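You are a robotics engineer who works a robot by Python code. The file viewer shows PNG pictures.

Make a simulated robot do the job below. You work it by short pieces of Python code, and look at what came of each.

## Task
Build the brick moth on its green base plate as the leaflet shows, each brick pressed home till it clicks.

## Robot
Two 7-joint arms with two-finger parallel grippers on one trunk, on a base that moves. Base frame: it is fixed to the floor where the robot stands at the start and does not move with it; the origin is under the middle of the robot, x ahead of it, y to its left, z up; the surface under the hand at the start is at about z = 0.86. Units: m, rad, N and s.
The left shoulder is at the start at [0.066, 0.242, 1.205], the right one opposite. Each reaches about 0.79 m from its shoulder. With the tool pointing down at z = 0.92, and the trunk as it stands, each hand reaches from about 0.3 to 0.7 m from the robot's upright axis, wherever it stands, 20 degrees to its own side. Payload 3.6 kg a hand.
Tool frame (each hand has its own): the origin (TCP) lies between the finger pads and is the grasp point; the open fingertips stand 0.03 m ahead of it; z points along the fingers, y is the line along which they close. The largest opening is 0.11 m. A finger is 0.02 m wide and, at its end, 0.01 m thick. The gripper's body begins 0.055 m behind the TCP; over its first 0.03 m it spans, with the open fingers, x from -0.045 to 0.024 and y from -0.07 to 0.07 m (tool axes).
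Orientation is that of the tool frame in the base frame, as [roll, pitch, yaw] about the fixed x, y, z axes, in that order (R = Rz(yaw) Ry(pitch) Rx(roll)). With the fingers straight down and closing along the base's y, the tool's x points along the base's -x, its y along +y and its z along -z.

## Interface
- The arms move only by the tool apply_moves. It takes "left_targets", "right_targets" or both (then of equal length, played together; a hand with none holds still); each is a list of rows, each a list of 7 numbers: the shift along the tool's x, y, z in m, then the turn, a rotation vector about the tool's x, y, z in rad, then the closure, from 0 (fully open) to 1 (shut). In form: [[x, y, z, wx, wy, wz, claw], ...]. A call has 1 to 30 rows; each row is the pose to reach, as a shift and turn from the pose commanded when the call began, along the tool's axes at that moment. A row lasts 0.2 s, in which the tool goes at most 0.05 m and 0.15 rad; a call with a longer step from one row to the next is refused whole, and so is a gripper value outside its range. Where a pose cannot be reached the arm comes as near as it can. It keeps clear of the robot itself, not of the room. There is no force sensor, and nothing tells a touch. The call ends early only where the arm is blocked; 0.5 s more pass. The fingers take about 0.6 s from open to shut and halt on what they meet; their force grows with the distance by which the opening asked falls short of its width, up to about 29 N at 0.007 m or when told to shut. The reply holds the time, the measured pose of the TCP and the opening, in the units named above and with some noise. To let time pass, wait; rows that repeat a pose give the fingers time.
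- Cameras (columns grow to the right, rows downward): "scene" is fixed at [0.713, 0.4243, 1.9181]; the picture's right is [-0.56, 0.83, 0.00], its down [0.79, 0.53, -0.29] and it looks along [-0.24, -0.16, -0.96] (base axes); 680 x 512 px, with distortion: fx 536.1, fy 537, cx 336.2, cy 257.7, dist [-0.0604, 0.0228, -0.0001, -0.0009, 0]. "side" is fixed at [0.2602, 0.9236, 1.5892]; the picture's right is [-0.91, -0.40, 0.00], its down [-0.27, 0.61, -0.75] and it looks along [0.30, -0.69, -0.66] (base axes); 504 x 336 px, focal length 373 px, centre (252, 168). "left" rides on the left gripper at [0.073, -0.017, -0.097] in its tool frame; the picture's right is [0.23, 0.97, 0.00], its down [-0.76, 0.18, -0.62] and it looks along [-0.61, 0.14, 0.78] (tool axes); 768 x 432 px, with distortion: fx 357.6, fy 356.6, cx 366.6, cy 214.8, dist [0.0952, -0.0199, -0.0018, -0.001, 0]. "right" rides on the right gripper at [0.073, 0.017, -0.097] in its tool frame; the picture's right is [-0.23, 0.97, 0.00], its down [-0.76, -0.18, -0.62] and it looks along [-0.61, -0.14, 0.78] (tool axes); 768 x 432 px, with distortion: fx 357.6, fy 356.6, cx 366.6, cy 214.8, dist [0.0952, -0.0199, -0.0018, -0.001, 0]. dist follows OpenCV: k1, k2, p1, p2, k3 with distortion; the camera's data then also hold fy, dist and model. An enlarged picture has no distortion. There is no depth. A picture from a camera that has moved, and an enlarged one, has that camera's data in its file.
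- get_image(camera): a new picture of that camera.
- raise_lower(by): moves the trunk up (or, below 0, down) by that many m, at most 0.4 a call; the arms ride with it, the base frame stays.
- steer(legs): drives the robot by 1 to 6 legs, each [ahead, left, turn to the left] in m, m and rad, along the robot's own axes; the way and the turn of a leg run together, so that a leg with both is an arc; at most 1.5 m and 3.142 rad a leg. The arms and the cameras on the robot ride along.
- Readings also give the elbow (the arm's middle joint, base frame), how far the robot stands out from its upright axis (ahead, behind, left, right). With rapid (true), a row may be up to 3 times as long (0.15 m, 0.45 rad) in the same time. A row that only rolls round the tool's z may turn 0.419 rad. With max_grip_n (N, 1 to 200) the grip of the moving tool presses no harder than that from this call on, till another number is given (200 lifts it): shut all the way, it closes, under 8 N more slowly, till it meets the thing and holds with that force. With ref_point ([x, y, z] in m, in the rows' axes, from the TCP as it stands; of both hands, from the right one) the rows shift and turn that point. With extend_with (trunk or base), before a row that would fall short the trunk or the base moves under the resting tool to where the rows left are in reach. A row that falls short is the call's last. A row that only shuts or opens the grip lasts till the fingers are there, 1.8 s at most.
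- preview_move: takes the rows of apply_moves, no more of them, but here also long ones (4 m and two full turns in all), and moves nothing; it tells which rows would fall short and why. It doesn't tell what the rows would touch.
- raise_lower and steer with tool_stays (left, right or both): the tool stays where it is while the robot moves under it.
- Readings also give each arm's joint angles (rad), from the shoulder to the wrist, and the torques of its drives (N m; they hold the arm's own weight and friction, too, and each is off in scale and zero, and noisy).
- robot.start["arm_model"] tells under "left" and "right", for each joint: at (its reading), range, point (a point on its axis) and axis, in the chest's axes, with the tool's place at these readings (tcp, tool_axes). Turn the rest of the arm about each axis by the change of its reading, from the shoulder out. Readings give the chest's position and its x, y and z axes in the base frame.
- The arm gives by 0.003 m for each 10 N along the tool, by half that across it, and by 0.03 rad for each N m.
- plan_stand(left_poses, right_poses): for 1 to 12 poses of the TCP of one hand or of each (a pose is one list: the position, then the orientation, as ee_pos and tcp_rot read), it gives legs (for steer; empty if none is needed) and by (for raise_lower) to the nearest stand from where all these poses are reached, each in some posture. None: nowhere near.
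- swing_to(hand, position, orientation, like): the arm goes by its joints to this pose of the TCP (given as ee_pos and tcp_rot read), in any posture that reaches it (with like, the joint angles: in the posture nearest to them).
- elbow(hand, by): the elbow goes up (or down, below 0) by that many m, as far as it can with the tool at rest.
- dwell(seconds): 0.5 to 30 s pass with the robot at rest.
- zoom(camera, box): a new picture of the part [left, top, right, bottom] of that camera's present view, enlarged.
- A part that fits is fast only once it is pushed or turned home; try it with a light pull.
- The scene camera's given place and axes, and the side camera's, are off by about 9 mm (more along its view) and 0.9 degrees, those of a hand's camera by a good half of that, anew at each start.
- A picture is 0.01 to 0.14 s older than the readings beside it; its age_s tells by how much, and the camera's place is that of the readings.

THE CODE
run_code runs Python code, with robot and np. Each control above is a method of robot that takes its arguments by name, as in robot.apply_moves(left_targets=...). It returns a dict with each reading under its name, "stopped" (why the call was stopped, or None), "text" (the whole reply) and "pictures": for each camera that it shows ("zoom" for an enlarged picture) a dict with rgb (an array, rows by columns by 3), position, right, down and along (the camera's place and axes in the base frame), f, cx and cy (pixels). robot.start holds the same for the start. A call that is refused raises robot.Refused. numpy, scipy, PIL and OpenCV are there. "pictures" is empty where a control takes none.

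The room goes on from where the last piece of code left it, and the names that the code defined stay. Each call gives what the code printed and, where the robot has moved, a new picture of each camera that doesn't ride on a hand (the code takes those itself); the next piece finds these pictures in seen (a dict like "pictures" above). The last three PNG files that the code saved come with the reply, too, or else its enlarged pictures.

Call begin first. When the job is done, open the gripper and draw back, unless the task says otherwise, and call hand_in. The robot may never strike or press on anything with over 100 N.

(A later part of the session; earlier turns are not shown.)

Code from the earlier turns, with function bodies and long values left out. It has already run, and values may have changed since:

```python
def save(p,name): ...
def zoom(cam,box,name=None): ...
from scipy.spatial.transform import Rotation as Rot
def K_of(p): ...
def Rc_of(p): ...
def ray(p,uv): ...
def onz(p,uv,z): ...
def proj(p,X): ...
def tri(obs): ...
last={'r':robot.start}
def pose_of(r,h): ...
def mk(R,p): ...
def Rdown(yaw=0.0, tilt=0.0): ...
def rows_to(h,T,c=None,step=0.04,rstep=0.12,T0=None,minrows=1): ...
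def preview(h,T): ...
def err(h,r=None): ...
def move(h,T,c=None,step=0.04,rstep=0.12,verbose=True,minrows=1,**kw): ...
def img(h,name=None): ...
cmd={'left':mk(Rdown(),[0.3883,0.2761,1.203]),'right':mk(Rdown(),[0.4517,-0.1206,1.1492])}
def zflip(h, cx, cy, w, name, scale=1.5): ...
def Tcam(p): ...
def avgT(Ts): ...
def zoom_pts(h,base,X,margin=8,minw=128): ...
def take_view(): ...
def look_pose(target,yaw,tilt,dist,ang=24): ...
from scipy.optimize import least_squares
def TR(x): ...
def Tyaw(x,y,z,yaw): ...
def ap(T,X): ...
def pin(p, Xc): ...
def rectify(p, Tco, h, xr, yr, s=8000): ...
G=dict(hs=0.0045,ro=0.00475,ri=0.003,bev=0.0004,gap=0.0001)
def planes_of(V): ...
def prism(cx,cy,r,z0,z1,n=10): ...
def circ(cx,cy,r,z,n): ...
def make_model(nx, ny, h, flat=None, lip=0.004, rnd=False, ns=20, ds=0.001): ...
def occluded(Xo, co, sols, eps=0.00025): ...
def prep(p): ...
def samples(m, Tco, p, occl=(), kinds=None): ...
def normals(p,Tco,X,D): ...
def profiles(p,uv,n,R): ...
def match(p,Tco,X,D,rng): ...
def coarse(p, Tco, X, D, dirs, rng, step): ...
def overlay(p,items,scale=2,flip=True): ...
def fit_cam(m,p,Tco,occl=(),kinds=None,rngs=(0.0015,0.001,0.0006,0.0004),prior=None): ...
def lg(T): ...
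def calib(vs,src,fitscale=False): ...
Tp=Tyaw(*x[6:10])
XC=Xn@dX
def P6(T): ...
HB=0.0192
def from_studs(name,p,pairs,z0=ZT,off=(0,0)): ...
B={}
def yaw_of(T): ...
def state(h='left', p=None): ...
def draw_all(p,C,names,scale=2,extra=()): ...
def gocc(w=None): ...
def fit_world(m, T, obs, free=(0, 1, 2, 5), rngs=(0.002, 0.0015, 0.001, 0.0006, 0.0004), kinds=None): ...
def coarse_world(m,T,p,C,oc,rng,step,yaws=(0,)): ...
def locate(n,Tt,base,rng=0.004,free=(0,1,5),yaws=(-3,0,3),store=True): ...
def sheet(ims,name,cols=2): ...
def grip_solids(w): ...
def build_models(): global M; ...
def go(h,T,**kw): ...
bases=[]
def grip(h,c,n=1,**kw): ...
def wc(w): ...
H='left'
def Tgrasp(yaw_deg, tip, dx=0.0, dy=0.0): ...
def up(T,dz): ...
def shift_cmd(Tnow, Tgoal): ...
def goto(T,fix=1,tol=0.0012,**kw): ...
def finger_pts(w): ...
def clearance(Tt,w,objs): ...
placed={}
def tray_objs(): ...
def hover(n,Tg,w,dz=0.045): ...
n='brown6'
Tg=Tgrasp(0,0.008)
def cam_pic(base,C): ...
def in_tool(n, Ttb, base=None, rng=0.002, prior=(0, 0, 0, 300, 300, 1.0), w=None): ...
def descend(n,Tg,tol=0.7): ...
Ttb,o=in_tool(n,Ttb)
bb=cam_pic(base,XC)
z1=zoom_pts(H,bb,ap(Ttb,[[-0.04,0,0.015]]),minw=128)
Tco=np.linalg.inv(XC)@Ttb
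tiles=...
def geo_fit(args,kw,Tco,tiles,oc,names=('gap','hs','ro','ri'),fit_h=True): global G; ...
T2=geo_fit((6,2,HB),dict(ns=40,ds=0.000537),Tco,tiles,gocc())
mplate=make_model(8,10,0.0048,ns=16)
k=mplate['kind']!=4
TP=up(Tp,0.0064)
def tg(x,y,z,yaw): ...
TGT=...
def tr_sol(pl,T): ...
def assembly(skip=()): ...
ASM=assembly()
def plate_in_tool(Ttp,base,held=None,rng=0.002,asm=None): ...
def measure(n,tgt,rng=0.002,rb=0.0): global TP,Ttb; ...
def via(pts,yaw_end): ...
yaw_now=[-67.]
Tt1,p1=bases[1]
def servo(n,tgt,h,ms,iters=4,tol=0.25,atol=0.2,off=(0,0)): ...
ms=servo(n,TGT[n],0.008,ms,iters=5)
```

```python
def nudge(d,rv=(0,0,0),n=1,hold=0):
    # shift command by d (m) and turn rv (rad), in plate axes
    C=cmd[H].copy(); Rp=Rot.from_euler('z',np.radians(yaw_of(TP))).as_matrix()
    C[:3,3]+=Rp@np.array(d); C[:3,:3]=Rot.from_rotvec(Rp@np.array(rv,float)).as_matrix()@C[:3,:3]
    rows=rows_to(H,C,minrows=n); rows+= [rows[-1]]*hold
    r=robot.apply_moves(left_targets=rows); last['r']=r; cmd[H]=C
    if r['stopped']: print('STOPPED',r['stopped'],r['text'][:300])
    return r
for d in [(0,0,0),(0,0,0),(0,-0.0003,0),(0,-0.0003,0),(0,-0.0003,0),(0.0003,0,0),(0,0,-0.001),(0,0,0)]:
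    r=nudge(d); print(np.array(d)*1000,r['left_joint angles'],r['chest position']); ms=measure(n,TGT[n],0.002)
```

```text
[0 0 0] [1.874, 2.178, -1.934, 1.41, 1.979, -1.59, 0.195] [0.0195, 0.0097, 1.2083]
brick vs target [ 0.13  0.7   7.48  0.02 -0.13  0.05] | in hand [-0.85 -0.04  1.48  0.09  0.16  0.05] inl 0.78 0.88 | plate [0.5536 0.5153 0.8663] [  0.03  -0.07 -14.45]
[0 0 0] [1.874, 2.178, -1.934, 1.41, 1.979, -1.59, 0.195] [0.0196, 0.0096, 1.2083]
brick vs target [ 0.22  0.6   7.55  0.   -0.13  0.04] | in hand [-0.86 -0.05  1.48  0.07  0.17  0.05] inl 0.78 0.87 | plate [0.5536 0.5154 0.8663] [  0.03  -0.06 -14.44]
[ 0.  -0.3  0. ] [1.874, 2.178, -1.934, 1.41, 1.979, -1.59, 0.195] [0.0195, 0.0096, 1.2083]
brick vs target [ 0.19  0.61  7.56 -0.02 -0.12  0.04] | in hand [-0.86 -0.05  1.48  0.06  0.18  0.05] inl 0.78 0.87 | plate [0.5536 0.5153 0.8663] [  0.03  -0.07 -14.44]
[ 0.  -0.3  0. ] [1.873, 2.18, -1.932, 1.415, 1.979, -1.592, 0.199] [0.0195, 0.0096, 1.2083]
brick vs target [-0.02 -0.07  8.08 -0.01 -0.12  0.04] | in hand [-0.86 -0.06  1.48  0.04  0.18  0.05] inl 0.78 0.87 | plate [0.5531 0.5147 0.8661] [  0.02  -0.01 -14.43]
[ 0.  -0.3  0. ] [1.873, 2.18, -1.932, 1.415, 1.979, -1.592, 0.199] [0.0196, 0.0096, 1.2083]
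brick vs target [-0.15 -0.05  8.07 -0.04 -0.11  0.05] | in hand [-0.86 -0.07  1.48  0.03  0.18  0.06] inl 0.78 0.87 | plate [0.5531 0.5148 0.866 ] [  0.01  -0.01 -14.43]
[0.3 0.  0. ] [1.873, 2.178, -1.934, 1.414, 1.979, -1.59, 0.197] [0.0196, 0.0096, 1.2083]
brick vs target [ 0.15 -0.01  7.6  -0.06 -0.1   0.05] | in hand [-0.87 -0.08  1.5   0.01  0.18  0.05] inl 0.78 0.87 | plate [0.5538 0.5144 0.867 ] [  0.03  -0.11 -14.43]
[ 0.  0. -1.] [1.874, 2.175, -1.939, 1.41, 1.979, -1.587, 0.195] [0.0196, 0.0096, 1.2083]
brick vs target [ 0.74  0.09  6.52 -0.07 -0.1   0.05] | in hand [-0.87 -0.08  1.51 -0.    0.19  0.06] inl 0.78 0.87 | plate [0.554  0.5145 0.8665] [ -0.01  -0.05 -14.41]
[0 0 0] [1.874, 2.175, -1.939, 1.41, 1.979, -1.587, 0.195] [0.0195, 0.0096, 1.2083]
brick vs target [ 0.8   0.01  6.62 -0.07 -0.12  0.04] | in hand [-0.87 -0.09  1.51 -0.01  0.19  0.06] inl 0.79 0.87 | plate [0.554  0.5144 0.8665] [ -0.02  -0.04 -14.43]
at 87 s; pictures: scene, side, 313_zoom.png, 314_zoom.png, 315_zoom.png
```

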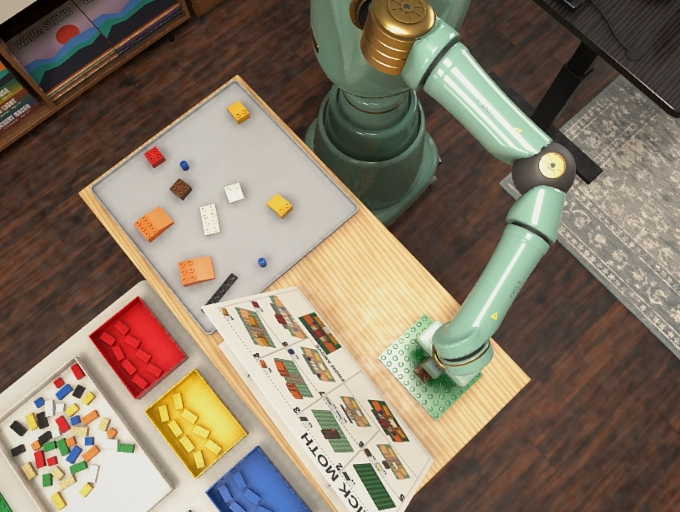

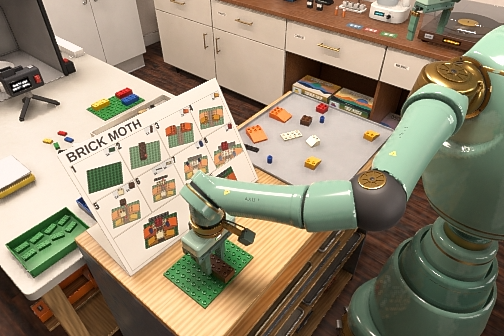

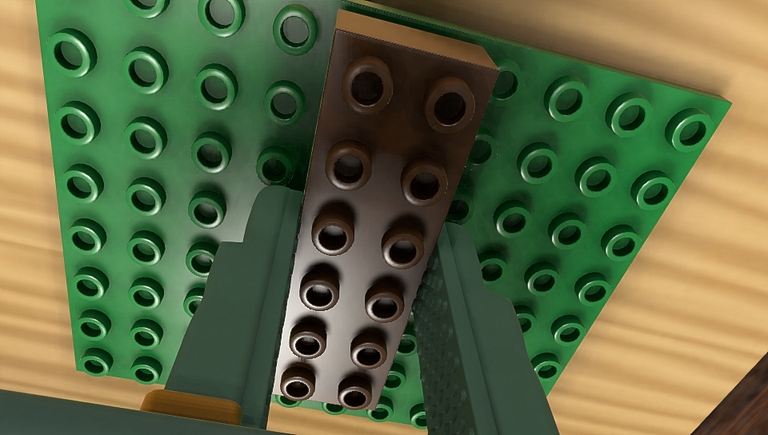

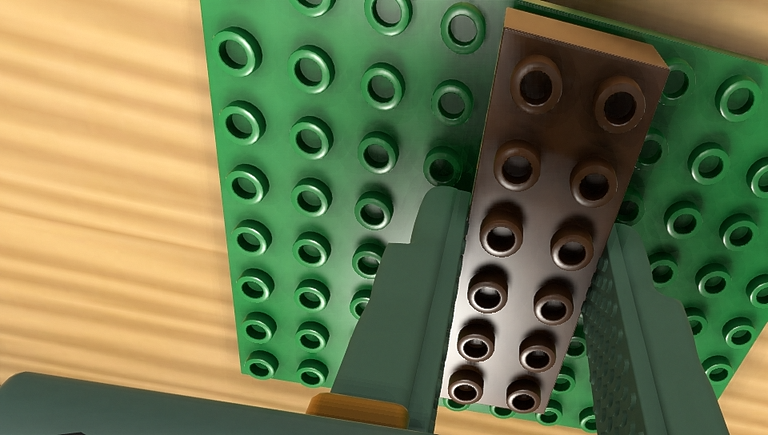

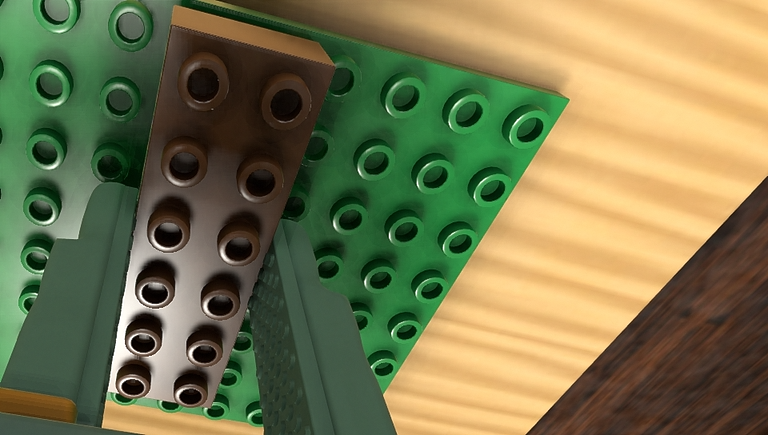

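```python
def step_down(n,tgt,ms,dz,gain=0.7,**kw):
    e=lg(ms['E']); d=tgt[:3,:3]@np.r_[-gain*e[:2]/1000,0]; d[2]=-dz
    r=nudge(d,**kw); ms=measure(n,tgt,0.0015)
    print('    cmd-meas z %.1f'%((cmd[H][2,3]-ms['Tt'][2,3])*1000),'tau',r['left_joint torques'][:6],'w',r['left_gripper_width'])
    return ms
for dz in (0.001,0.0005,0.001,0.001):
    ms=step_down(n,TGT[n],ms,dz)
save(ms['ob']['z']['rgb'][::-1,::-1],'a.png')
```

```text
brick vs target [ 0.78  0.02  6.6  -0.09 -0.11  0.04] | in hand [-0.87 -0.09  1.5  -0.02  0.19  0.06] inl 0.79 0.87 | plate [0.554  0.5144 0.8664] [ -0.02  -0.04 -14.43]
    cmd-meas z -4.7 tau [-2.17, -3.46, 4.13, 0.68, -0.05, 0.01] w 0.0304
brick vs target [-0.47  0.04  5.07 -0.13 -0.09  0.04] | in hand [-0.85 -0.09  1.46 -0.04  0.19  0.06] inl 0.77 0.88 | plate [0.5539 0.5148 0.8653] [  0.01  -0.05 -14.43]
    cmd-meas z -2.5 tau [-1.95, -4.55, 3.86, 0.27, -0.09, 0.0] w 0.0304
brick vs target [-0.6  -0.72  4.59 -0.13 -0.09  0.05] | in hand [-0.87 -0.1   1.48 -0.05  0.2   0.06] inl 0.76 0.87 | plate [0.5543 0.5146 0.8657] [  0.05  -0.04 -14.37]
    cmd-meas z -3.5 tau [-2.06, -4.52, 3.8, 0.49, -0.09, 0.09] w 0.0304
brick vs target [-0.25 -0.49  4.05 -0.12 -0.07  0.03] | in hand [-0.86 -0.1   1.46 -0.06  0.19  0.05] inl 0.78 0.89 | plate [0.5544 0.5146 0.8657] [  0.04  -0.05 -14.4 ]
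    cmd-meas z -3.9 tau [-1.99, -4.28, 3.71, 0.65, 0.01, 0.14] w 0.0304
at 89 s; pictures: scene, side, a.png
```

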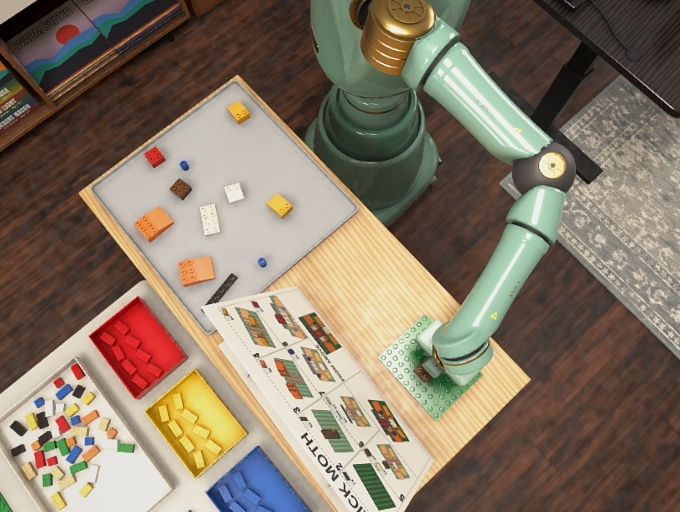

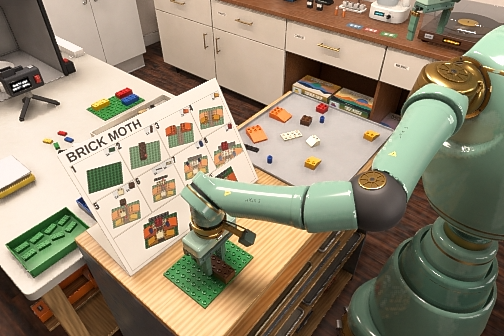

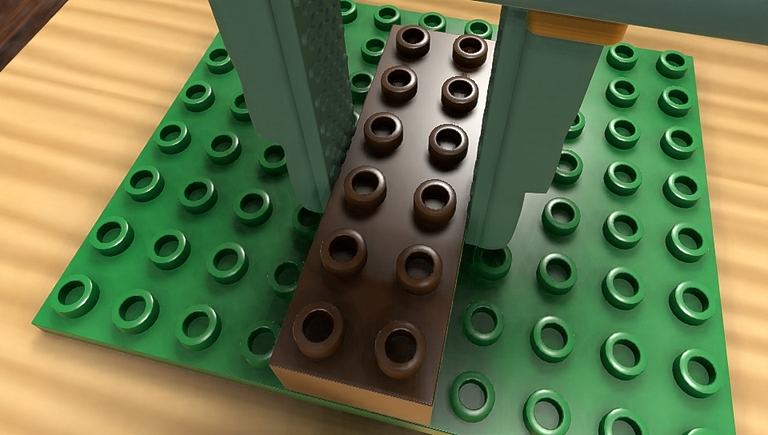

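```python
for dz in (0.001,0.0015,0.0015,0.002):
    ms=step_down(n,TGT[n],ms,dz,gain=0.5)
save(ms['ob']['z']['rgb'][::-1,::-1],'a.png')
```

```text
brick vs target [ 0.04  0.01  3.59 -0.2  -0.09  0.  ] | in hand [-0.87 -0.11  1.49 -0.07  0.2   0.05] inl 0.79 0.89 | plate [0.5536 0.5145 0.866 ] [  0.    -0.01 -14.43]
    cmd-meas z -4.8 tau [-2.01, -3.25, 3.56, 0.46, -0.19, 0.05] w 0.0304
brick vs target [ 0.04 -0.01  3.45 -0.11 -0.06  0.  ] | in hand [-0.87 -0.1   1.49 -0.07  0.2   0.05] inl 0.79 0.89 | plate [0.5537 0.5152 0.8668] [ -0.03  -0.03 -14.41]
    cmd-meas z -6.9 tau [-1.74, -4.3, 2.67, 0.8, 0.11, 0.37] w 0.0304
brick vs target [ 0.05 -0.    3.37  0.02 -0.11  0.  ] | in hand [-0.87 -0.1   1.49 -0.08  0.2   0.05] inl 0.80 0.88 | plate [0.5537 0.5153 0.8668] [  0.02  -0.03 -14.41]
    cmd-meas z -8.3 tau [-1.78, -4.4, 1.6, 0.97, 0.32, 0.32] w 0.0304
brick vs target [ 0.04 -0.02  3.33  0.02 -0.1  -0.  ] | in hand [-0.87 -0.1   1.49 -0.08  0.19  0.04] inl 0.79 0.89 | plate [0.5537 0.5153 0.8668] [ -0.04  -0.04 -14.4 ]
    cmd-meas z -10.3 tau [-1.54, -4.15, 1.24, 0.86, 0.25, 0.44] w 0.0304
at 90 s; pictures: scene, side, a.png
```

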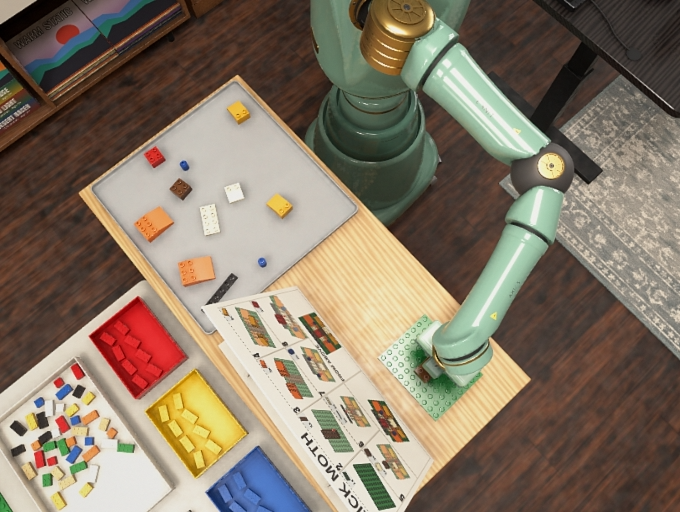

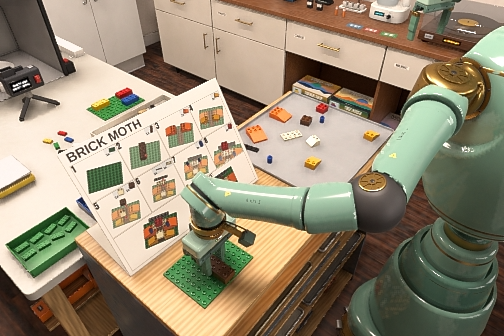

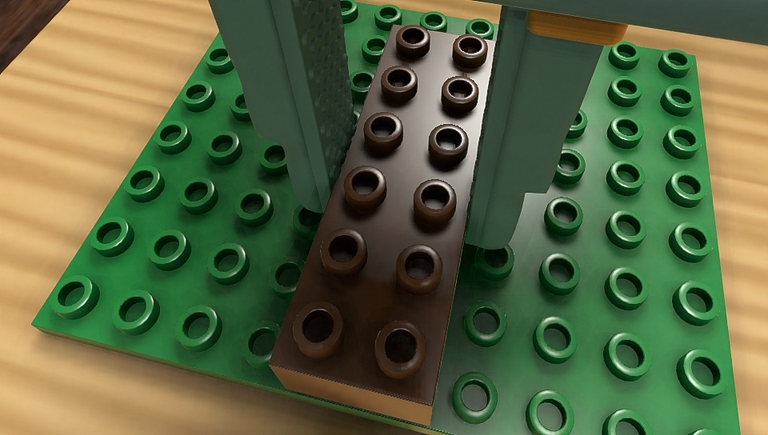

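```python
AM=robot.start['arm_model']['left']
def fk(r):
    q=np.array(r['left_joint angles']); T=np.eye(4); pts=[];axs=[]
    for i in range(7):
        a=np.array(AM['axis'][i]);a/=np.linalg.norm(a);p=np.array(AM['point'][i])
        pts.append(ap(T,p));axs.append(T[:3,:3]@a)
        R=Rot.from_rotvec(a*(q[i]-AM['at'][i])).as_matrix(); T=T@mk(R,p-R@p)
    tcp=ap(T,AM['tcp']); C=mk(np.array(r['chest axes']).T,r['chest position'])
    return ap(C,tcp),ap(C,pts),np.array(axs)@C[:3,:3].T
r=last['r']; print(fk(r)[0],r['left_ee_pos'])
if np.linalg.norm(fk(r)[0]-r['left_ee_pos'])>0.02:
    def fk(r):
        q=np.array(r['left_joint angles']); T=np.eye(4); pts=[];axs=[]
        for i in range(7):
            a=np.array(AM['axis'][i]);a/=np.linalg.norm(a);p=np.array(AM['point'][i])
            pts.append(ap(T,p));axs.append(T[:3,:3]@a)
            R=Rot.from_rotvec(a*(q[i]-AM['at'][i])).as_matrix(); T=T@mk(R,p-R@p)
        tcp=ap(T,AM['tcp']); C=mk(np.array(r['chest axes']),r['chest position'])
        return ap(C,tcp),ap(C,pts),np.array(axs)@C[:3,:3].T
    print(fk(r)[0])
def force(r,tau0):
    tcp,pts,axs=fk(r); J=np.cross(axs,tcp+[0,0,-0.03]-pts); dt=np.array(r['left_joint torques'])-tau0
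    F=np.linalg.lstsq(J[:6],-dt[:6],rcond=None)[0]; return F
tau0=np.array([-2.0,-4.2,3.8,0.5,-0.08,0.06,0])
print('F',force(r,tau0))
def press_step(n,tgt,dz,lat=(0,0)):
    r=nudge((lat[0],lat[1],-dz),hold=1); ms=measure(n,tgt,0.0015)
    print('    cmd-meas z %.1f'%((cmd[H][2,3]-ms['Tt'][2,3])*1000),'F',force(r,tau0).round(1),'w',r['left_gripper_width']); return ms
for i in range(4):
    ms=press_step(n,TGT[n],0.0025)
    if lg(ms['E'])[2]<0.5: break
save(ms['ob']['z']['rgb'][::-1,::-1],'a.png')
```

```text
[0.5385 0.5194 0.9074] [0.5385, 0.5188, 0.9062]
F [-1.6219  1.2903 10.1131]
brick vs target [ 0.05 -0.02  3.18  0.15 -0.14  0.01] | in hand [-0.87 -0.1   1.49 -0.09  0.2   0.04] inl 0.79 0.89 | plate [0.553  0.5152 0.8668] [  0.01  -0.08 -14.37]
    cmd-meas z -12.6 F [2.3 3.7 9. ] w 0.0304
brick vs target [ 0.05 -0.02  3.06  0.24 -0.17  0.  ] | in hand [-0.86 -0.1   1.48 -0.1   0.2   0.05] inl 0.79 0.89 | plate [0.5531 0.5152 0.8668] [  0.05  -0.07 -14.43]
    cmd-meas z -15.0 F [ 3.1  4.1 11.1] w 0.0304
brick vs target [ 0.06 -0.01  2.89  0.27 -0.2  -0.01] | in hand [-0.86 -0.1   1.48 -0.1   0.2   0.03] inl 0.79 0.87 | plate [0.5537 0.5146 0.8659] [  0.05  -0.06 -14.4 ]
    cmd-meas z -16.5 F [ 1.4  2.1 20.4] w 0.0304
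brick vs target [ 0.14 -0.03  2.66  0.37 -0.32 -0.04] | in hand [-0.85 -0.1   1.67 -0.11  0.27  0.  ] inl 0.77 0.88 | plate [0.5541 0.5148 0.8663] [  0.02  -0.07 -14.39]
    cmd-meas z -18.9 F [ 3.1  4.6 20.5] w 0.0304
at 92 s; pictures: scene, side, a.png
```

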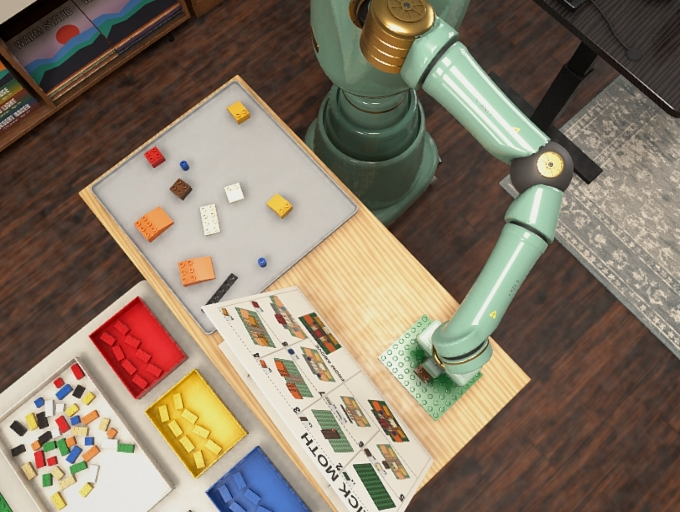

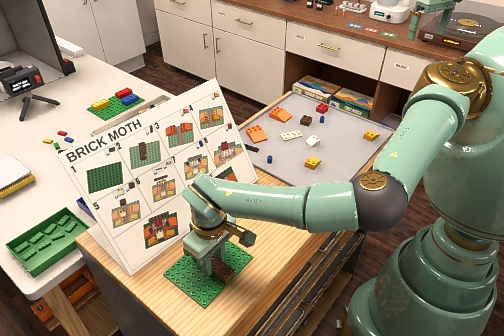

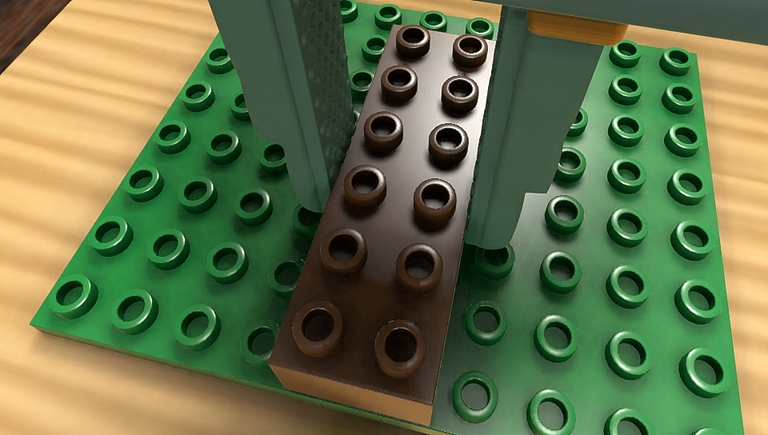

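```python
for i in range(4):
    ms=press_step(n,TGT[n],0.002)
    if lg(ms['E'])[2]<0.5 or lg(Tg@Ttb)[2]>2.3: break
save(ms['ob']['z']['rgb'][::-1,::-1],'a.png'); print(last['r']['text'])
```

```text
brick vs target [ 0.21 -0.01 -0.05  0.21 -0.3  -0.05] | in hand [-0.85 -0.09  2.53 -0.11  0.31  0.02] inl 0.79 0.89 | plate [0.5539 0.5149 0.8669] [ -0.01  -0.04 -14.41]
    cmd-meas z -17.9 F [ 0.7  1.5 21.4] w 0.0304
t: 92.9
left_ee_pos: [0.5385, 0.5187, 0.9011]
left_tcp_rot: [3.136, 0.01, 2.889]
left_gripper_width: 0.0304
left_joint angles: [1.901, 2.175, -1.965, 1.395, 1.96, -1.567, 0.178]
left_joint torques: [-1.98, -1.62, -2.67, 0.71, 0.37, 0.38, -0.08]
left_elbow: [0.2598, 0.4811, 1.1614]
right_ee_pos: [0.2437, -0.3493, 1.1478]
right_tcp_rot: [3.137, -0.001, 2.425]
right_gripper_width: 0.11
right_joint angles: [2.152, 0.548, -1.714, 1.773, -1.806, 1.939, -2.571]
right_joint torques: [14.1, -0.46, 6.84, -1.79, 0.14, 0.11, 0.03]
right_elbow: [-0.0212, -0.4592, 1.3212]
left joints allow a turn about the tool's z of: [3.316, -3.491]
trunk travel left (down, up): [-0.319, 0.444]
robot x, y, heading: [-0.011, 0.0404, -0.716]
stands out: [0.508, 0.309, 0.785, 0.448]
chest position: [0.0197, 0.0072, 1.2055]
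chest axes: [[0.7473, -0.6515, -0.1307], [0.6574, 0.7535, 0.0027], [0.0967, -0.088, 0.9914]]
at 93 s; pictures: scene, side, a.png
```

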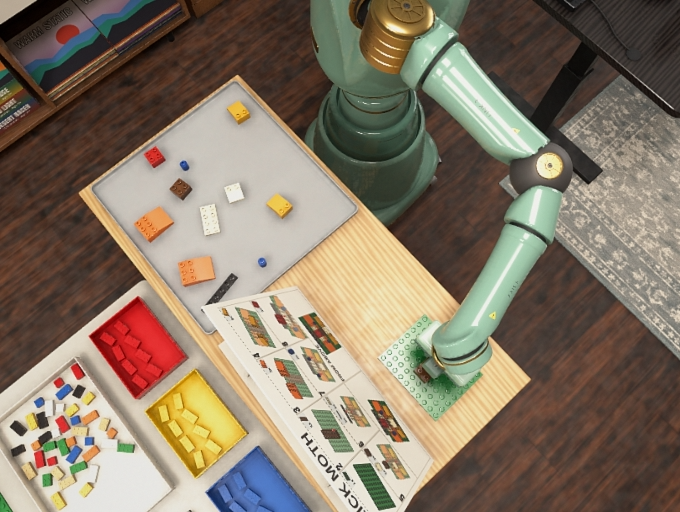

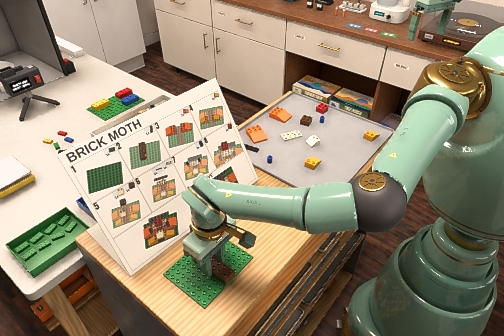

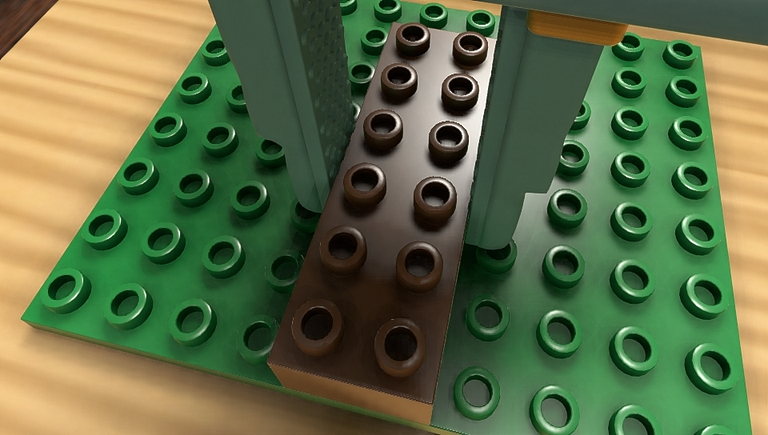

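```python
def unload(free_off,keep=0.001):
    Tt,_=state(); dz=(Tt[2,3]+free_off-keep)-cmd[H][2,3]
    if dz>0: r=nudge((0,0,dz),n=2); print('unloaded',round(dz*1000,1),'F',force(r,tau0).round(1))
def check(names,prior=(0,0,0,30,30,1.)):
    global TP
    Tt,base=state()
    Ttp,op=plate_in_tool(np.linalg.inv(Tt)@TP,base,None,0.002,asm=assembly(skip=names) if len(names)==1 else None); TP=Tt@Ttp; ims=[]
    print('plate',TP[:3,3],np.degrees(Rot.from_matrix(TP[:3,:3]).as_euler('xyz')).round(2),'inl %.2f'%op['inl'])
    for k in names:
        m=M[k]; z=zoom_pts(H,cam_pic(base,XC),ap(Ttp@placed[k],m['box']),margin=8)
        oc=gocc()+[(np.linalg.inv(XC)@Ttp,assembly(skip=[k])['sol'])]
        res=[]
        for z0 in(0,0.0017,0.0034):
            T,o=fit_world(m,Ttp@up(placed[k],z0),[(z,XC,oc)],free=(2,),rngs=(0.0008,0.0006,0.0004)); res.append((o['inl'],T,o))
        _,T,o=max(res,key=lambda a:a[0]); e1=lg(np.linalg.inv(Ttp@placed[k])@T)
        T6,o6=fit_world(m,T,[(z,XC,oc)],free=(0,1,2) if m['rnd'] else range(6),rngs=(0.0006,0.0004,0.0003))
        print(' ',k,'height only %.2f inl %.2f'%(e1[2],o['inl']),'| free',lg(np.linalg.inv(Ttp@placed[k])@T6).round(2),'inl %.2f'%o6['inl'])
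        ims.append(z['rgb'][::-1,::-1])
    return ims
unload(-0.004)
grip(H,wc(0.044),2)
go(H,up(cmd[H],0.02),step=0.01,verbose=False)
placed[n]=TGT[n]; ASM=assembly()
go(H,mk(Rdown(np.radians(-14.4)),[0.485,0.535,0.96]),c=0.2)
sheet(check([n]),'a.png',1)
```

```text
unloaded 12.9 F [ 0.3 -0.5  0.5]
width 0.0443 None
left pos [0.488  0.5372 0.9622] err mm [3.  2.2 2.2] deg [ 0.38 -0.04  0.16] w 0.0879 stopped: None
plate [0.5556 0.5161 0.867 ] [  0.08  -0.1  -14.51] inl 0.73
  brown6 height only 0.13 inl 0.81 | free [ 0.36  0.19 -0.3   0.51 -0.12  0.03] inl 0.80
at 97 s; pictures: scene, side, a.png
```

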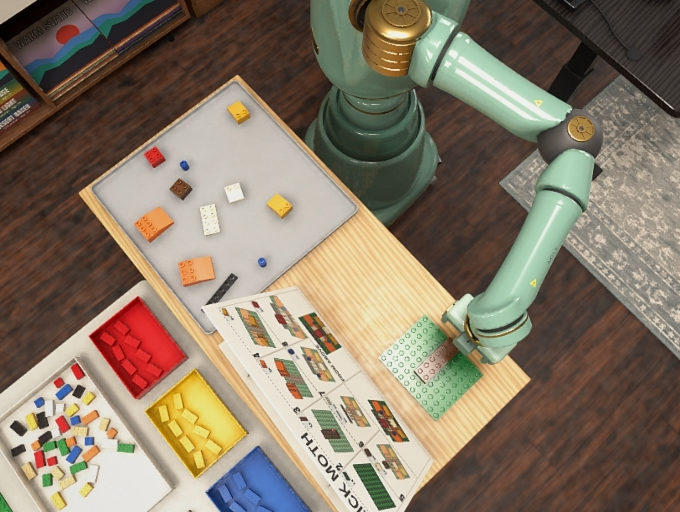

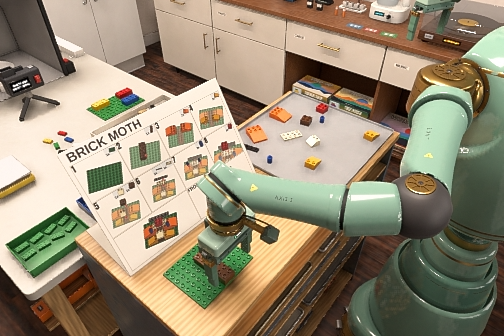

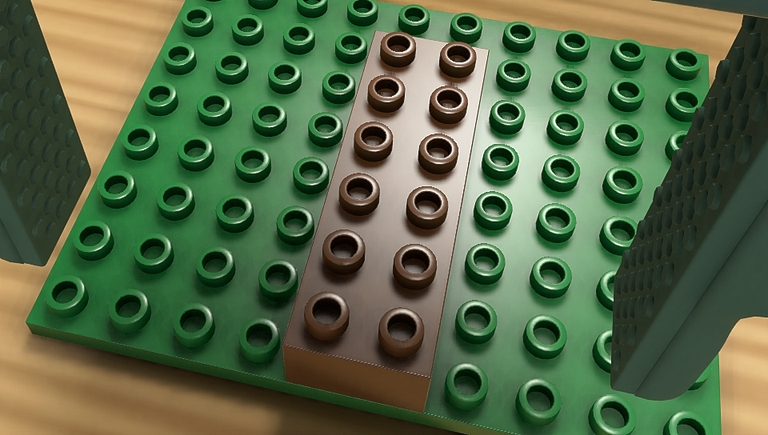

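```python
def to_tray(T):
    y=np.degrees(np.arctan2(-T[1,0],-T[0,0]))
    pts=[[0.47,0.42,1.02],[0.46,0.22,1.02]]
    if T[0,3]>0.5: pts.append([0.50,min(0.05,T[1,3]+0.1),1.02])
    pts.append([T[0,3],T[1,3],1.0]); via(pts,y)
def pick(n_,Tg_,w,grab=True):
    global n,Tg,Ttb
    n,Tg=n_,Tg_
    Tt,p,im=hover(n,Tg,w)
    Tt,p=descend(n,Tg)
    Ttb,o=in_tool(n,np.linalg.inv(Tt)@B[n],p); print('before',lg(Tg@Ttb).round(2),round(o['inl'],2))
    if not grab: return [im,o['im']]
    return [im]+grab_lift()
def grab_lift():
    global Ttb
    grip(H,1.0,2)
    go(H,up(cmd[H],0.02),step=0.01,verbose=False); r=go(H,up(cmd[H],0.09),verbose=False)
    for i in range(2): Ttb,o=in_tool(n,Ttb,prior=(0,0,0,100,100,1.)); print('lifted',lg(Tg@Ttb).round(2),round(o['inl'],2),r['left_gripper_width'])
    return [o['im']]
yaw_now[0]=-14.4
Tg=Tgrasp(0,0.009,dx=0.004); to_tray(B['or1']@Tg)
sheet(pick('or1',Tg,0.068),'a.png')
```

```text
joints [1.422, 0.674, -1.103, 1.23, 2.053, -2.21, 1.74] elbow [0.4995, 0.142, 1.144] w 0.0879
clear {'or1': np.float64(10.2)}
at [ 0.6277 -0.1098  0.9465] err [ 0.37  0.05 -0.03  0.2  -0.24 -0.06]
or1 [ 0.6219 -0.1077  0.8625] -13.23 inl 0.55 657 moved [-1.8  0.8  0.   0.   0.   0.3]
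at [ 0.6266 -0.108   0.9056] err [ 0.79  0.58  0.15 -0.19 -0.02  0.19]
or1 [ 0.6215 -0.1091  0.8625] -13.24 inl 0.42 650 moved [-0.1 -1.4  0.   0.   0.  -0. ]
 tool vs wanted [-0.72  2.16 -4.15  0.18 -0.06 -0.19]
at [ 0.6259 -0.1114  0.9017] err [ 0.46 -1.48  0.23 -0.11  0.08  0.2 ]
or1 [ 0.6217 -0.1099  0.8625] -13.24 inl 0.47 653 moved [ 0.4 -0.8  0.   0.   0.  -0. ]
 tool vs wanted [-0.43 -0.56 -0.23  0.13  0.05 -0.2 ]
before [-0.89  0.64  1.01  0.12 -0.04 -0.46] 0.79
width 0.0465 None
lifted [-0.7   0.    0.98  0.08 -0.06 -0.14] 0.8 0.0465
lifted [-0.69 -0.02  0.98  0.06 -0.07 -0.13] 0.78 0.0465
at 108 s; pictures: scene, side, a.png
```

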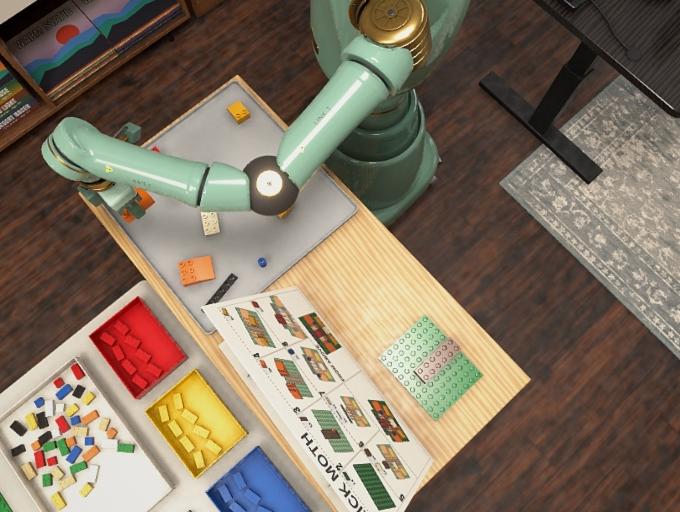

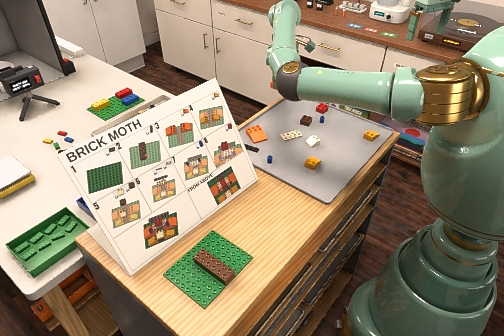

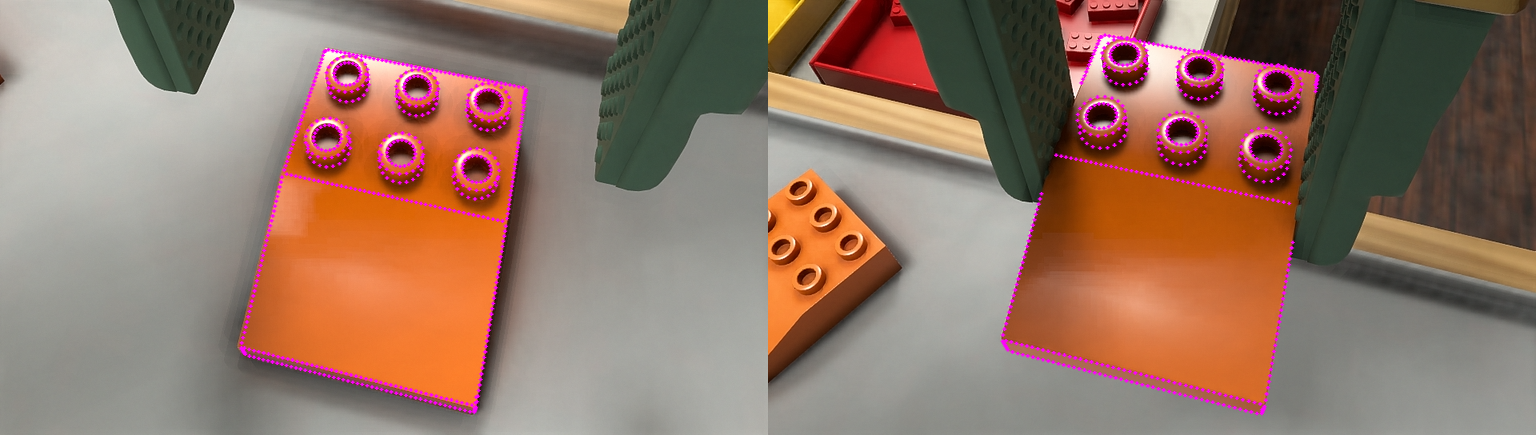

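```python
ZT=0.8635
for k in B: B[k][2,3]=ZT
def to_plate(tgt,yaw,h=0.07):
    goal=TP@up(tgt,h)@np.linalg.inv(Ttb); p0=cmd[H][:3,3]
    y=np.degrees(np.arctan2(-goal[1,0],-goal[0,0])); y+=360*np.round((yaw-y)/360); assert abs(y-yaw)<8,(y,yaw)
    pts=[[min(p0[0],0.50),min(0.05,p0[1]+0.1) if p0[1]<0.05 else p0[1],1.02],[0.46,0.22,1.02],[0.47,0.42,1.02],goal[:3,3]]
    via(pts,y)
def built_objs():
    d={k:(M[k],TP@T) for k,T in placed.items()}; d['plate']=(mplate,TP); return d
tgt=TGT['orL']
print('finger clearance at home',clearance(TP@tgt@np.linalg.inv(Ttb),0.060,built_objs()))
to_plate(tgt,-104.4)
ms=measure(n,tgt,0.005)
ms=servo(n,tgt,0.028,ms,iters=2,tol=0.8,atol=0.3,off=(-0.002,0))
sheet(ms['op']['ims']+[ms['ob']['im']],'a.png')
```

```text
finger clearance at home {'brown6': np.float64(17.2), 'plate': np.float64(3.9)}
joints [1.798, 2.039, -1.724, 1.14, 2.112, -1.806, -1.428] elbow [0.2955, 0.4716, 1.1957] w 0.0465
brick vs target [-1.41  2.62 75.87 -0.19  0.43  0.39] | in hand [-0.74 -0.06  1.06  0.06 -0.07 -0.08] inl 0.80 0.85 | plate [0.5551 0.5162 0.8668] [ -0.04   0.07 -14.5 ]
brick vs target [-1.89  2.16 27.33  0.03  0.07 -0.13] | in hand [-0.74 -0.04  1.1   0.07 -0.08 -0.08] inl 0.79 0.76 | plate [0.554  0.5155 0.867 ] [ -0.03  -0.04 -14.45]
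brick vs target [-1.59 -0.12 27.84  0.14 -0.65 -0.13] | in hand [-0.74 -0.04  1.1   0.08 -0.08 -0.07] inl 0.78 0.79 | plate [0.5548 0.5161 0.8663] [ -0.1   -0.05 -14.43]
at 116 s; pictures: scene, side, a.png
```

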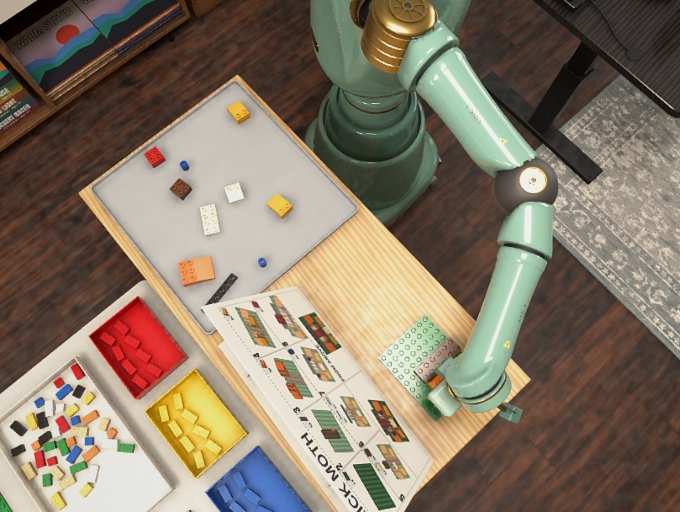

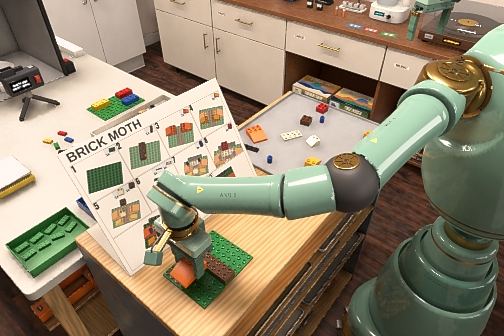

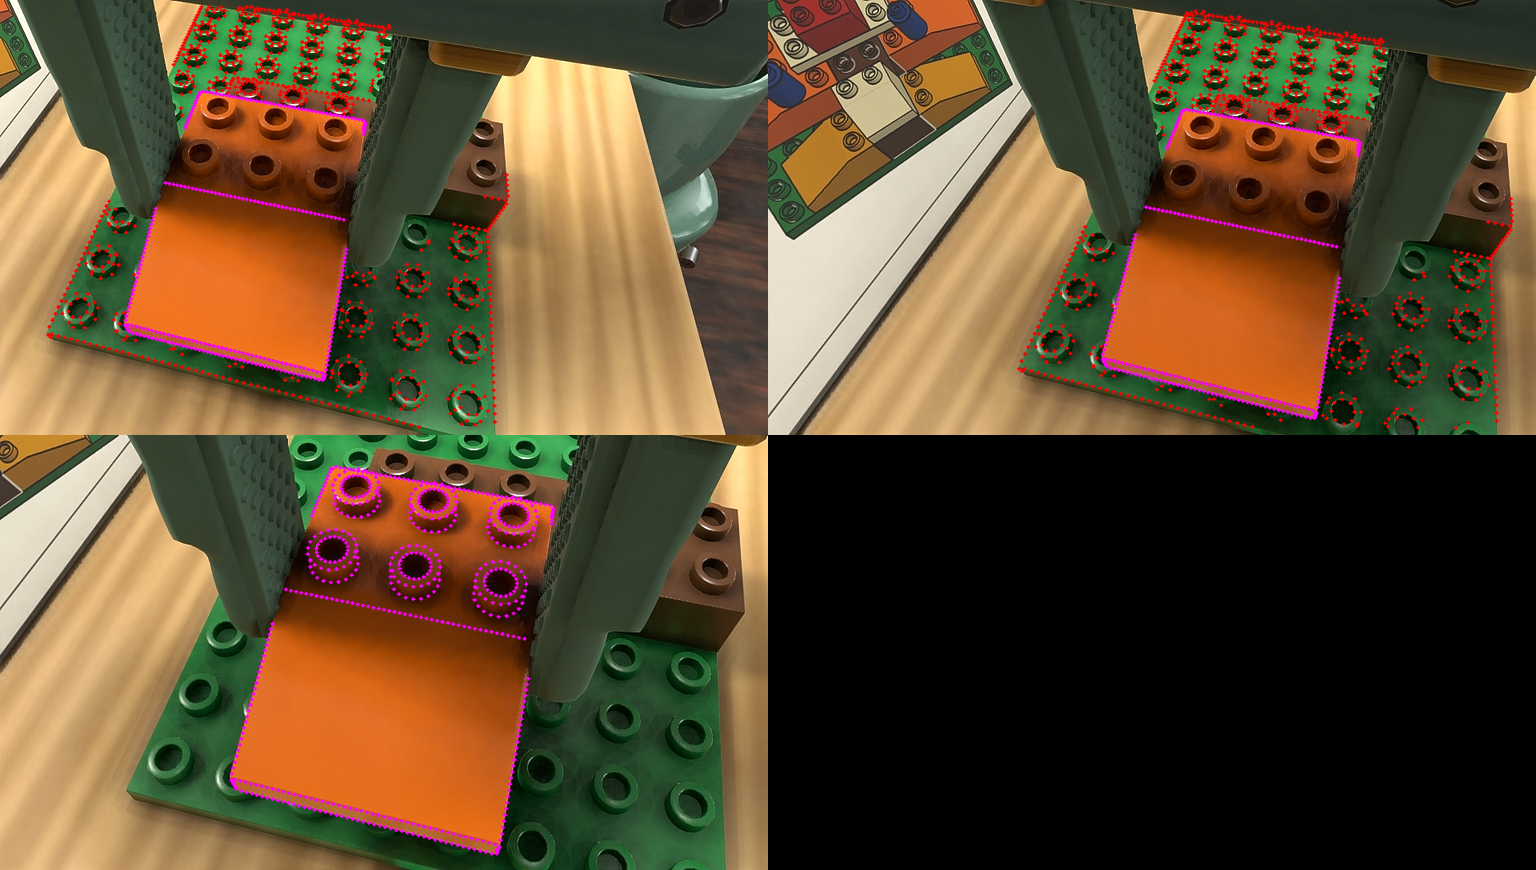

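```python
def correct(tgt,ms,h,off=(0,0),gain=0.7,rgain=0.7,zgain=1.0):
    e=lg(ms['E']); d=np.r_[gain*(np.array(off)-e[:2]/1000),zgain*(h-e[2]/1000)]; rv=-rgain*np.radians(e[3:])*(np.abs(e[3:])>0.12)
    if M[n]['rnd']: rv[2]=0
    # turn about the brick's bottom centre
    arm=np.linalg.inv(Ttb)[:3,3]; d=d+np.cross(rv,arm)
    return nudge(tgt[:3,:3]@d,tgt[:3,:3]@rv,n=max(1,int(np.ceil(np.linalg.norm(d)/0.008))))
def align(tgt,ms,h,off=(0,0),tol=0.45,atol=0.3,iters=6):
    for i in range(iters):
        correct(tgt,ms,h,off,gain=1.0 if i==0 else 0.65,rgain=0.8 if i==0 else 0.6,zgain=1 if i==0 else 0.7); ms=measure(n,tgt,0.002); e=lg(ms['E'])
        if np.abs(e[:2]-np.array(off)*1000).max()<tol and np.abs(e[3:5 if M[n]['rnd'] else 6]).max()<atol and abs(e[2]-h*1000)<1.0: break
    return ms
def seat(tgt,ms,maxsteps=8,dz=0.0012):
    global tau0,free_off
    tau0=np.array(last['r']['left_joint torques']); free_off=cmd[H][2,3]-ms['Tt'][2,3]
    z0=cmd[H][2,3]-lg(ms['E'])[2]/1000   # command z at which the brick would be home
    for i in range(maxsteps):
        e=lg(ms['E']); d=tgt[:3,:3]@np.r_[-0.55*e[:2]/1000,0]; d[2]=-dz
        r=nudge(d); ms=measure(n,tgt,0.0015); e=lg(ms['E']); over=e[2]-(cmd[H][2,3]-z0)*1000
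        print('    over %.1f'%over,'F',force(r,tau0).round(1))
        if over>1.8 or e[2]<1.0: break
    ms['z0']=z0; return ms
def press(tgt,ms,dz=0.003,maxover=24,maxslip=2.0,extra=0.0):
    z0=ms['z0']; s0=lg(Tg@Ttb)[2]
    while True:
        r=nudge((0,0,-dz),hold=1); ms=measure(n,tgt,0.002); e=lg(ms['E']); over=e[2]-(cmd[H][2,3]-z0)*1000; slip=lg(Tg@Ttb)[2]-s0
        print('    over %.1f slip %.2f'%(over,slip),'F',force(r,tau0).round(1))
        if e[2]<0.6 or over>maxover or slip>maxslip or r['stopped'] or np.abs(e[:2]).max()>1.0: break
    ms['z0']=z0; return ms
ms=align(tgt,ms,0.011,off=(-0.0016,0),tol=0.8,atol=0.4,iters=2)
ms=align(tgt,ms,0.0068,off=(-0.0003,0))
ms=seat(tgt,ms)
save(ms['ob']['z']['rgb'][::-1,::-1],'a.png')
```

```text
brick vs target [-1.36 -0.04 10.44 -0.03  0.04 -0.06] | in hand [-0.73 -0.04  1.08  0.08 -0.08 -0.07] inl 0.78 0.81 | plate [0.5542 0.5151 0.8667] [ -0.13  -0.08 -14.5 ]
brick vs target [-0.01 -0.74  6.74 -0.    0.01 -0.1 ] | in hand [-0.69 -0.03  1.03  0.09 -0.07 -0.05] inl 0.71 0.82 | plate [0.5547 0.5155 0.8662] [ -0.04  -0.04 -14.45]
brick vs target [-0.14 -0.27  6.77  0.02  0.02 -0.07] | in hand [-0.69 -0.03  1.04  0.1  -0.07 -0.06] inl 0.72 0.83 | plate [0.5546 0.5155 0.8662] [ -0.05  -0.03 -14.46]
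brick vs target [-0.36  0.17  5.33  0.05  0.06 -0.05] | in hand [-0.7  -0.03  1.05  0.11 -0.06 -0.05] inl 0.72 0.84 | plate [0.5539 0.5157 0.866 ] [ -0.1   -0.03 -14.48]
    over -0.2 F [0.3 1.6 0.9]
brick vs target [-0.38 -0.53  4.37  0.04  0.05 -0.07] | in hand [-0.7  -0.03  1.05  0.12 -0.06 -0.05] inl 0.73 0.83 | plate [0.5544 0.5163 0.8659] [ -0.05  -0.01 -14.47]
    over 0.0 F [-1.1 -0.1  2.3]
brick vs target [0.1  0.04 3.47 0.05 0.04 0.08] | in hand [-0.68 -0.02  1.02  0.13 -0.05 -0.04] inl 0.71 0.83 | plate [0.5535 0.5158 0.866 ] [ -0.05   0.01 -14.63]
    over 0.3 F [-2.4  0.2  5.3]
brick vs target [0.12 0.04 3.47 0.06 0.05 0.08] | in hand [-0.68 -0.02  1.02  0.13 -0.05 -0.04] inl 0.71 0.84 | plate [0.5536 0.5158 0.866 ] [ -0.04   0.01 -14.63]
    over 1.5 F [-1.7  0.7  6. ]
brick vs target [0.11 0.03 3.38 0.09 0.14 0.08] | in hand [-0.68 -0.02  1.02  0.14 -0.04 -0.03] inl 0.71 0.84 | plate [0.5536 0.5158 0.866 ] [ -0.04  -0.01 -14.63]
    over 2.6 F [1.8 0.4 3.3]
at 121 s; pictures: scene, side, a.png
```

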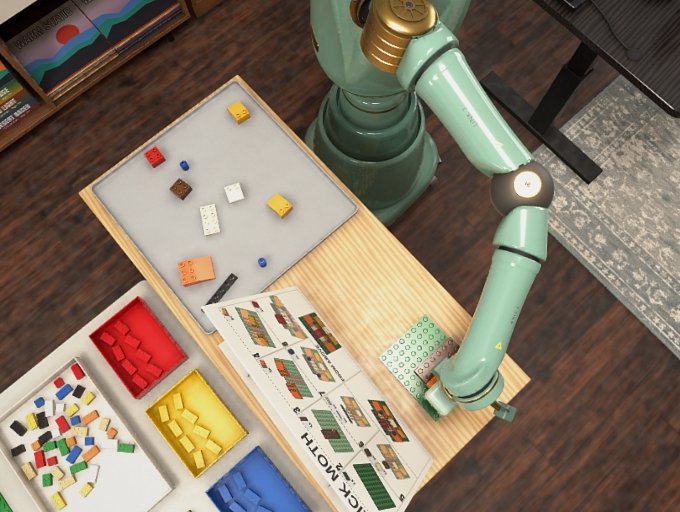

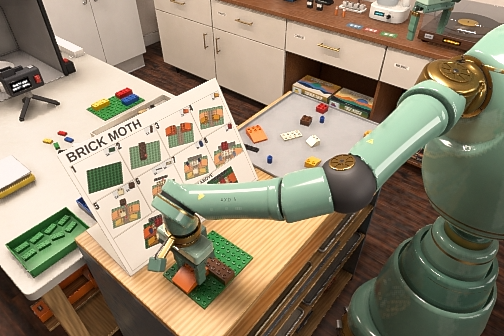

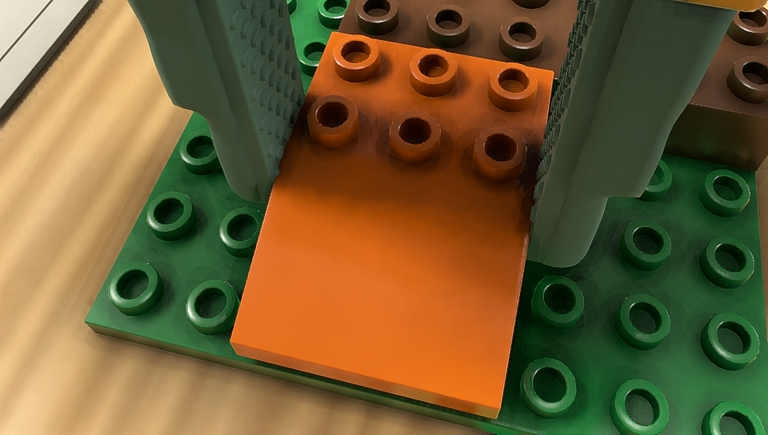

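```python
ms=press(tgt,ms,dz=0.0025)
save(ms['ob']['z']['rgb'][::-1,::-1],'a.png')
```

```text
brick vs target [0.1  0.04 3.25 0.15 0.23 0.08] | in hand [-0.68 -0.02  1.02  0.15 -0.04 -0.03] inl 0.71 0.83 | plate [0.554  0.5154 0.8661] [ -0.05  -0.05 -14.63]
    over 5.0 slip -0.00 F [0.8 2.7 8. ]
brick vs target [0.13 0.05 3.06 0.18 0.36 0.09] | in hand [-0.68 -0.02  1.01  0.16 -0.03 -0.02] inl 0.71 0.84 | plate [0.5541 0.5155 0.8659] [ -0.01  -0.04 -14.63]
    over 7.3 slip -0.00 F [ 4.4  5.2 11.8]
brick vs target [0.11 0.04 2.97 0.23 0.46 0.08] | in hand [-0.68 -0.02  1.02  0.17 -0.03 -0.02] inl 0.72 0.83 | plate [0.5547 0.5157 0.8665] [ -0.1   -0.08 -14.62]
    over 9.7 slip 0.00 F [ 1.   2.2 18.8]
brick vs target [0.11 0.06 2.86 0.27 0.6  0.09] | in hand [-0.68 -0.02  1.02  0.17 -0.02 -0.02] inl 0.71 0.83 | plate [0.5541 0.5157 0.8669] [ -0.06   0.01 -14.64]
    over 12.1 slip 0.00 F [ 3.5  6.3 15.8]
brick vs target [0.3  0.04 1.81 0.39 0.82 0.14] | in hand [-0.67 -0.04  1.15  0.17  0.02  0.06] inl 0.68 0.83 | plate [0.5536 0.5161 0.8666] [ -0.15  -0.   -14.64]
    over 13.5 slip 0.13 F [ 1.1  3.6 22. ]
brick vs target [0.34 0.08 0.52 0.34 0.64 0.2 ] | in hand [-0.69 -0.03  1.45  0.17  0.07  0.14] inl 0.61 0.82 | plate [0.5544 0.516  0.8662] [ -0.09  -0.02 -14.6 ]
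    over 14.8 slip 0.43 F [ 0.5  4.2 26.9]
at 124 s; pictures: scene, side, a.png
```

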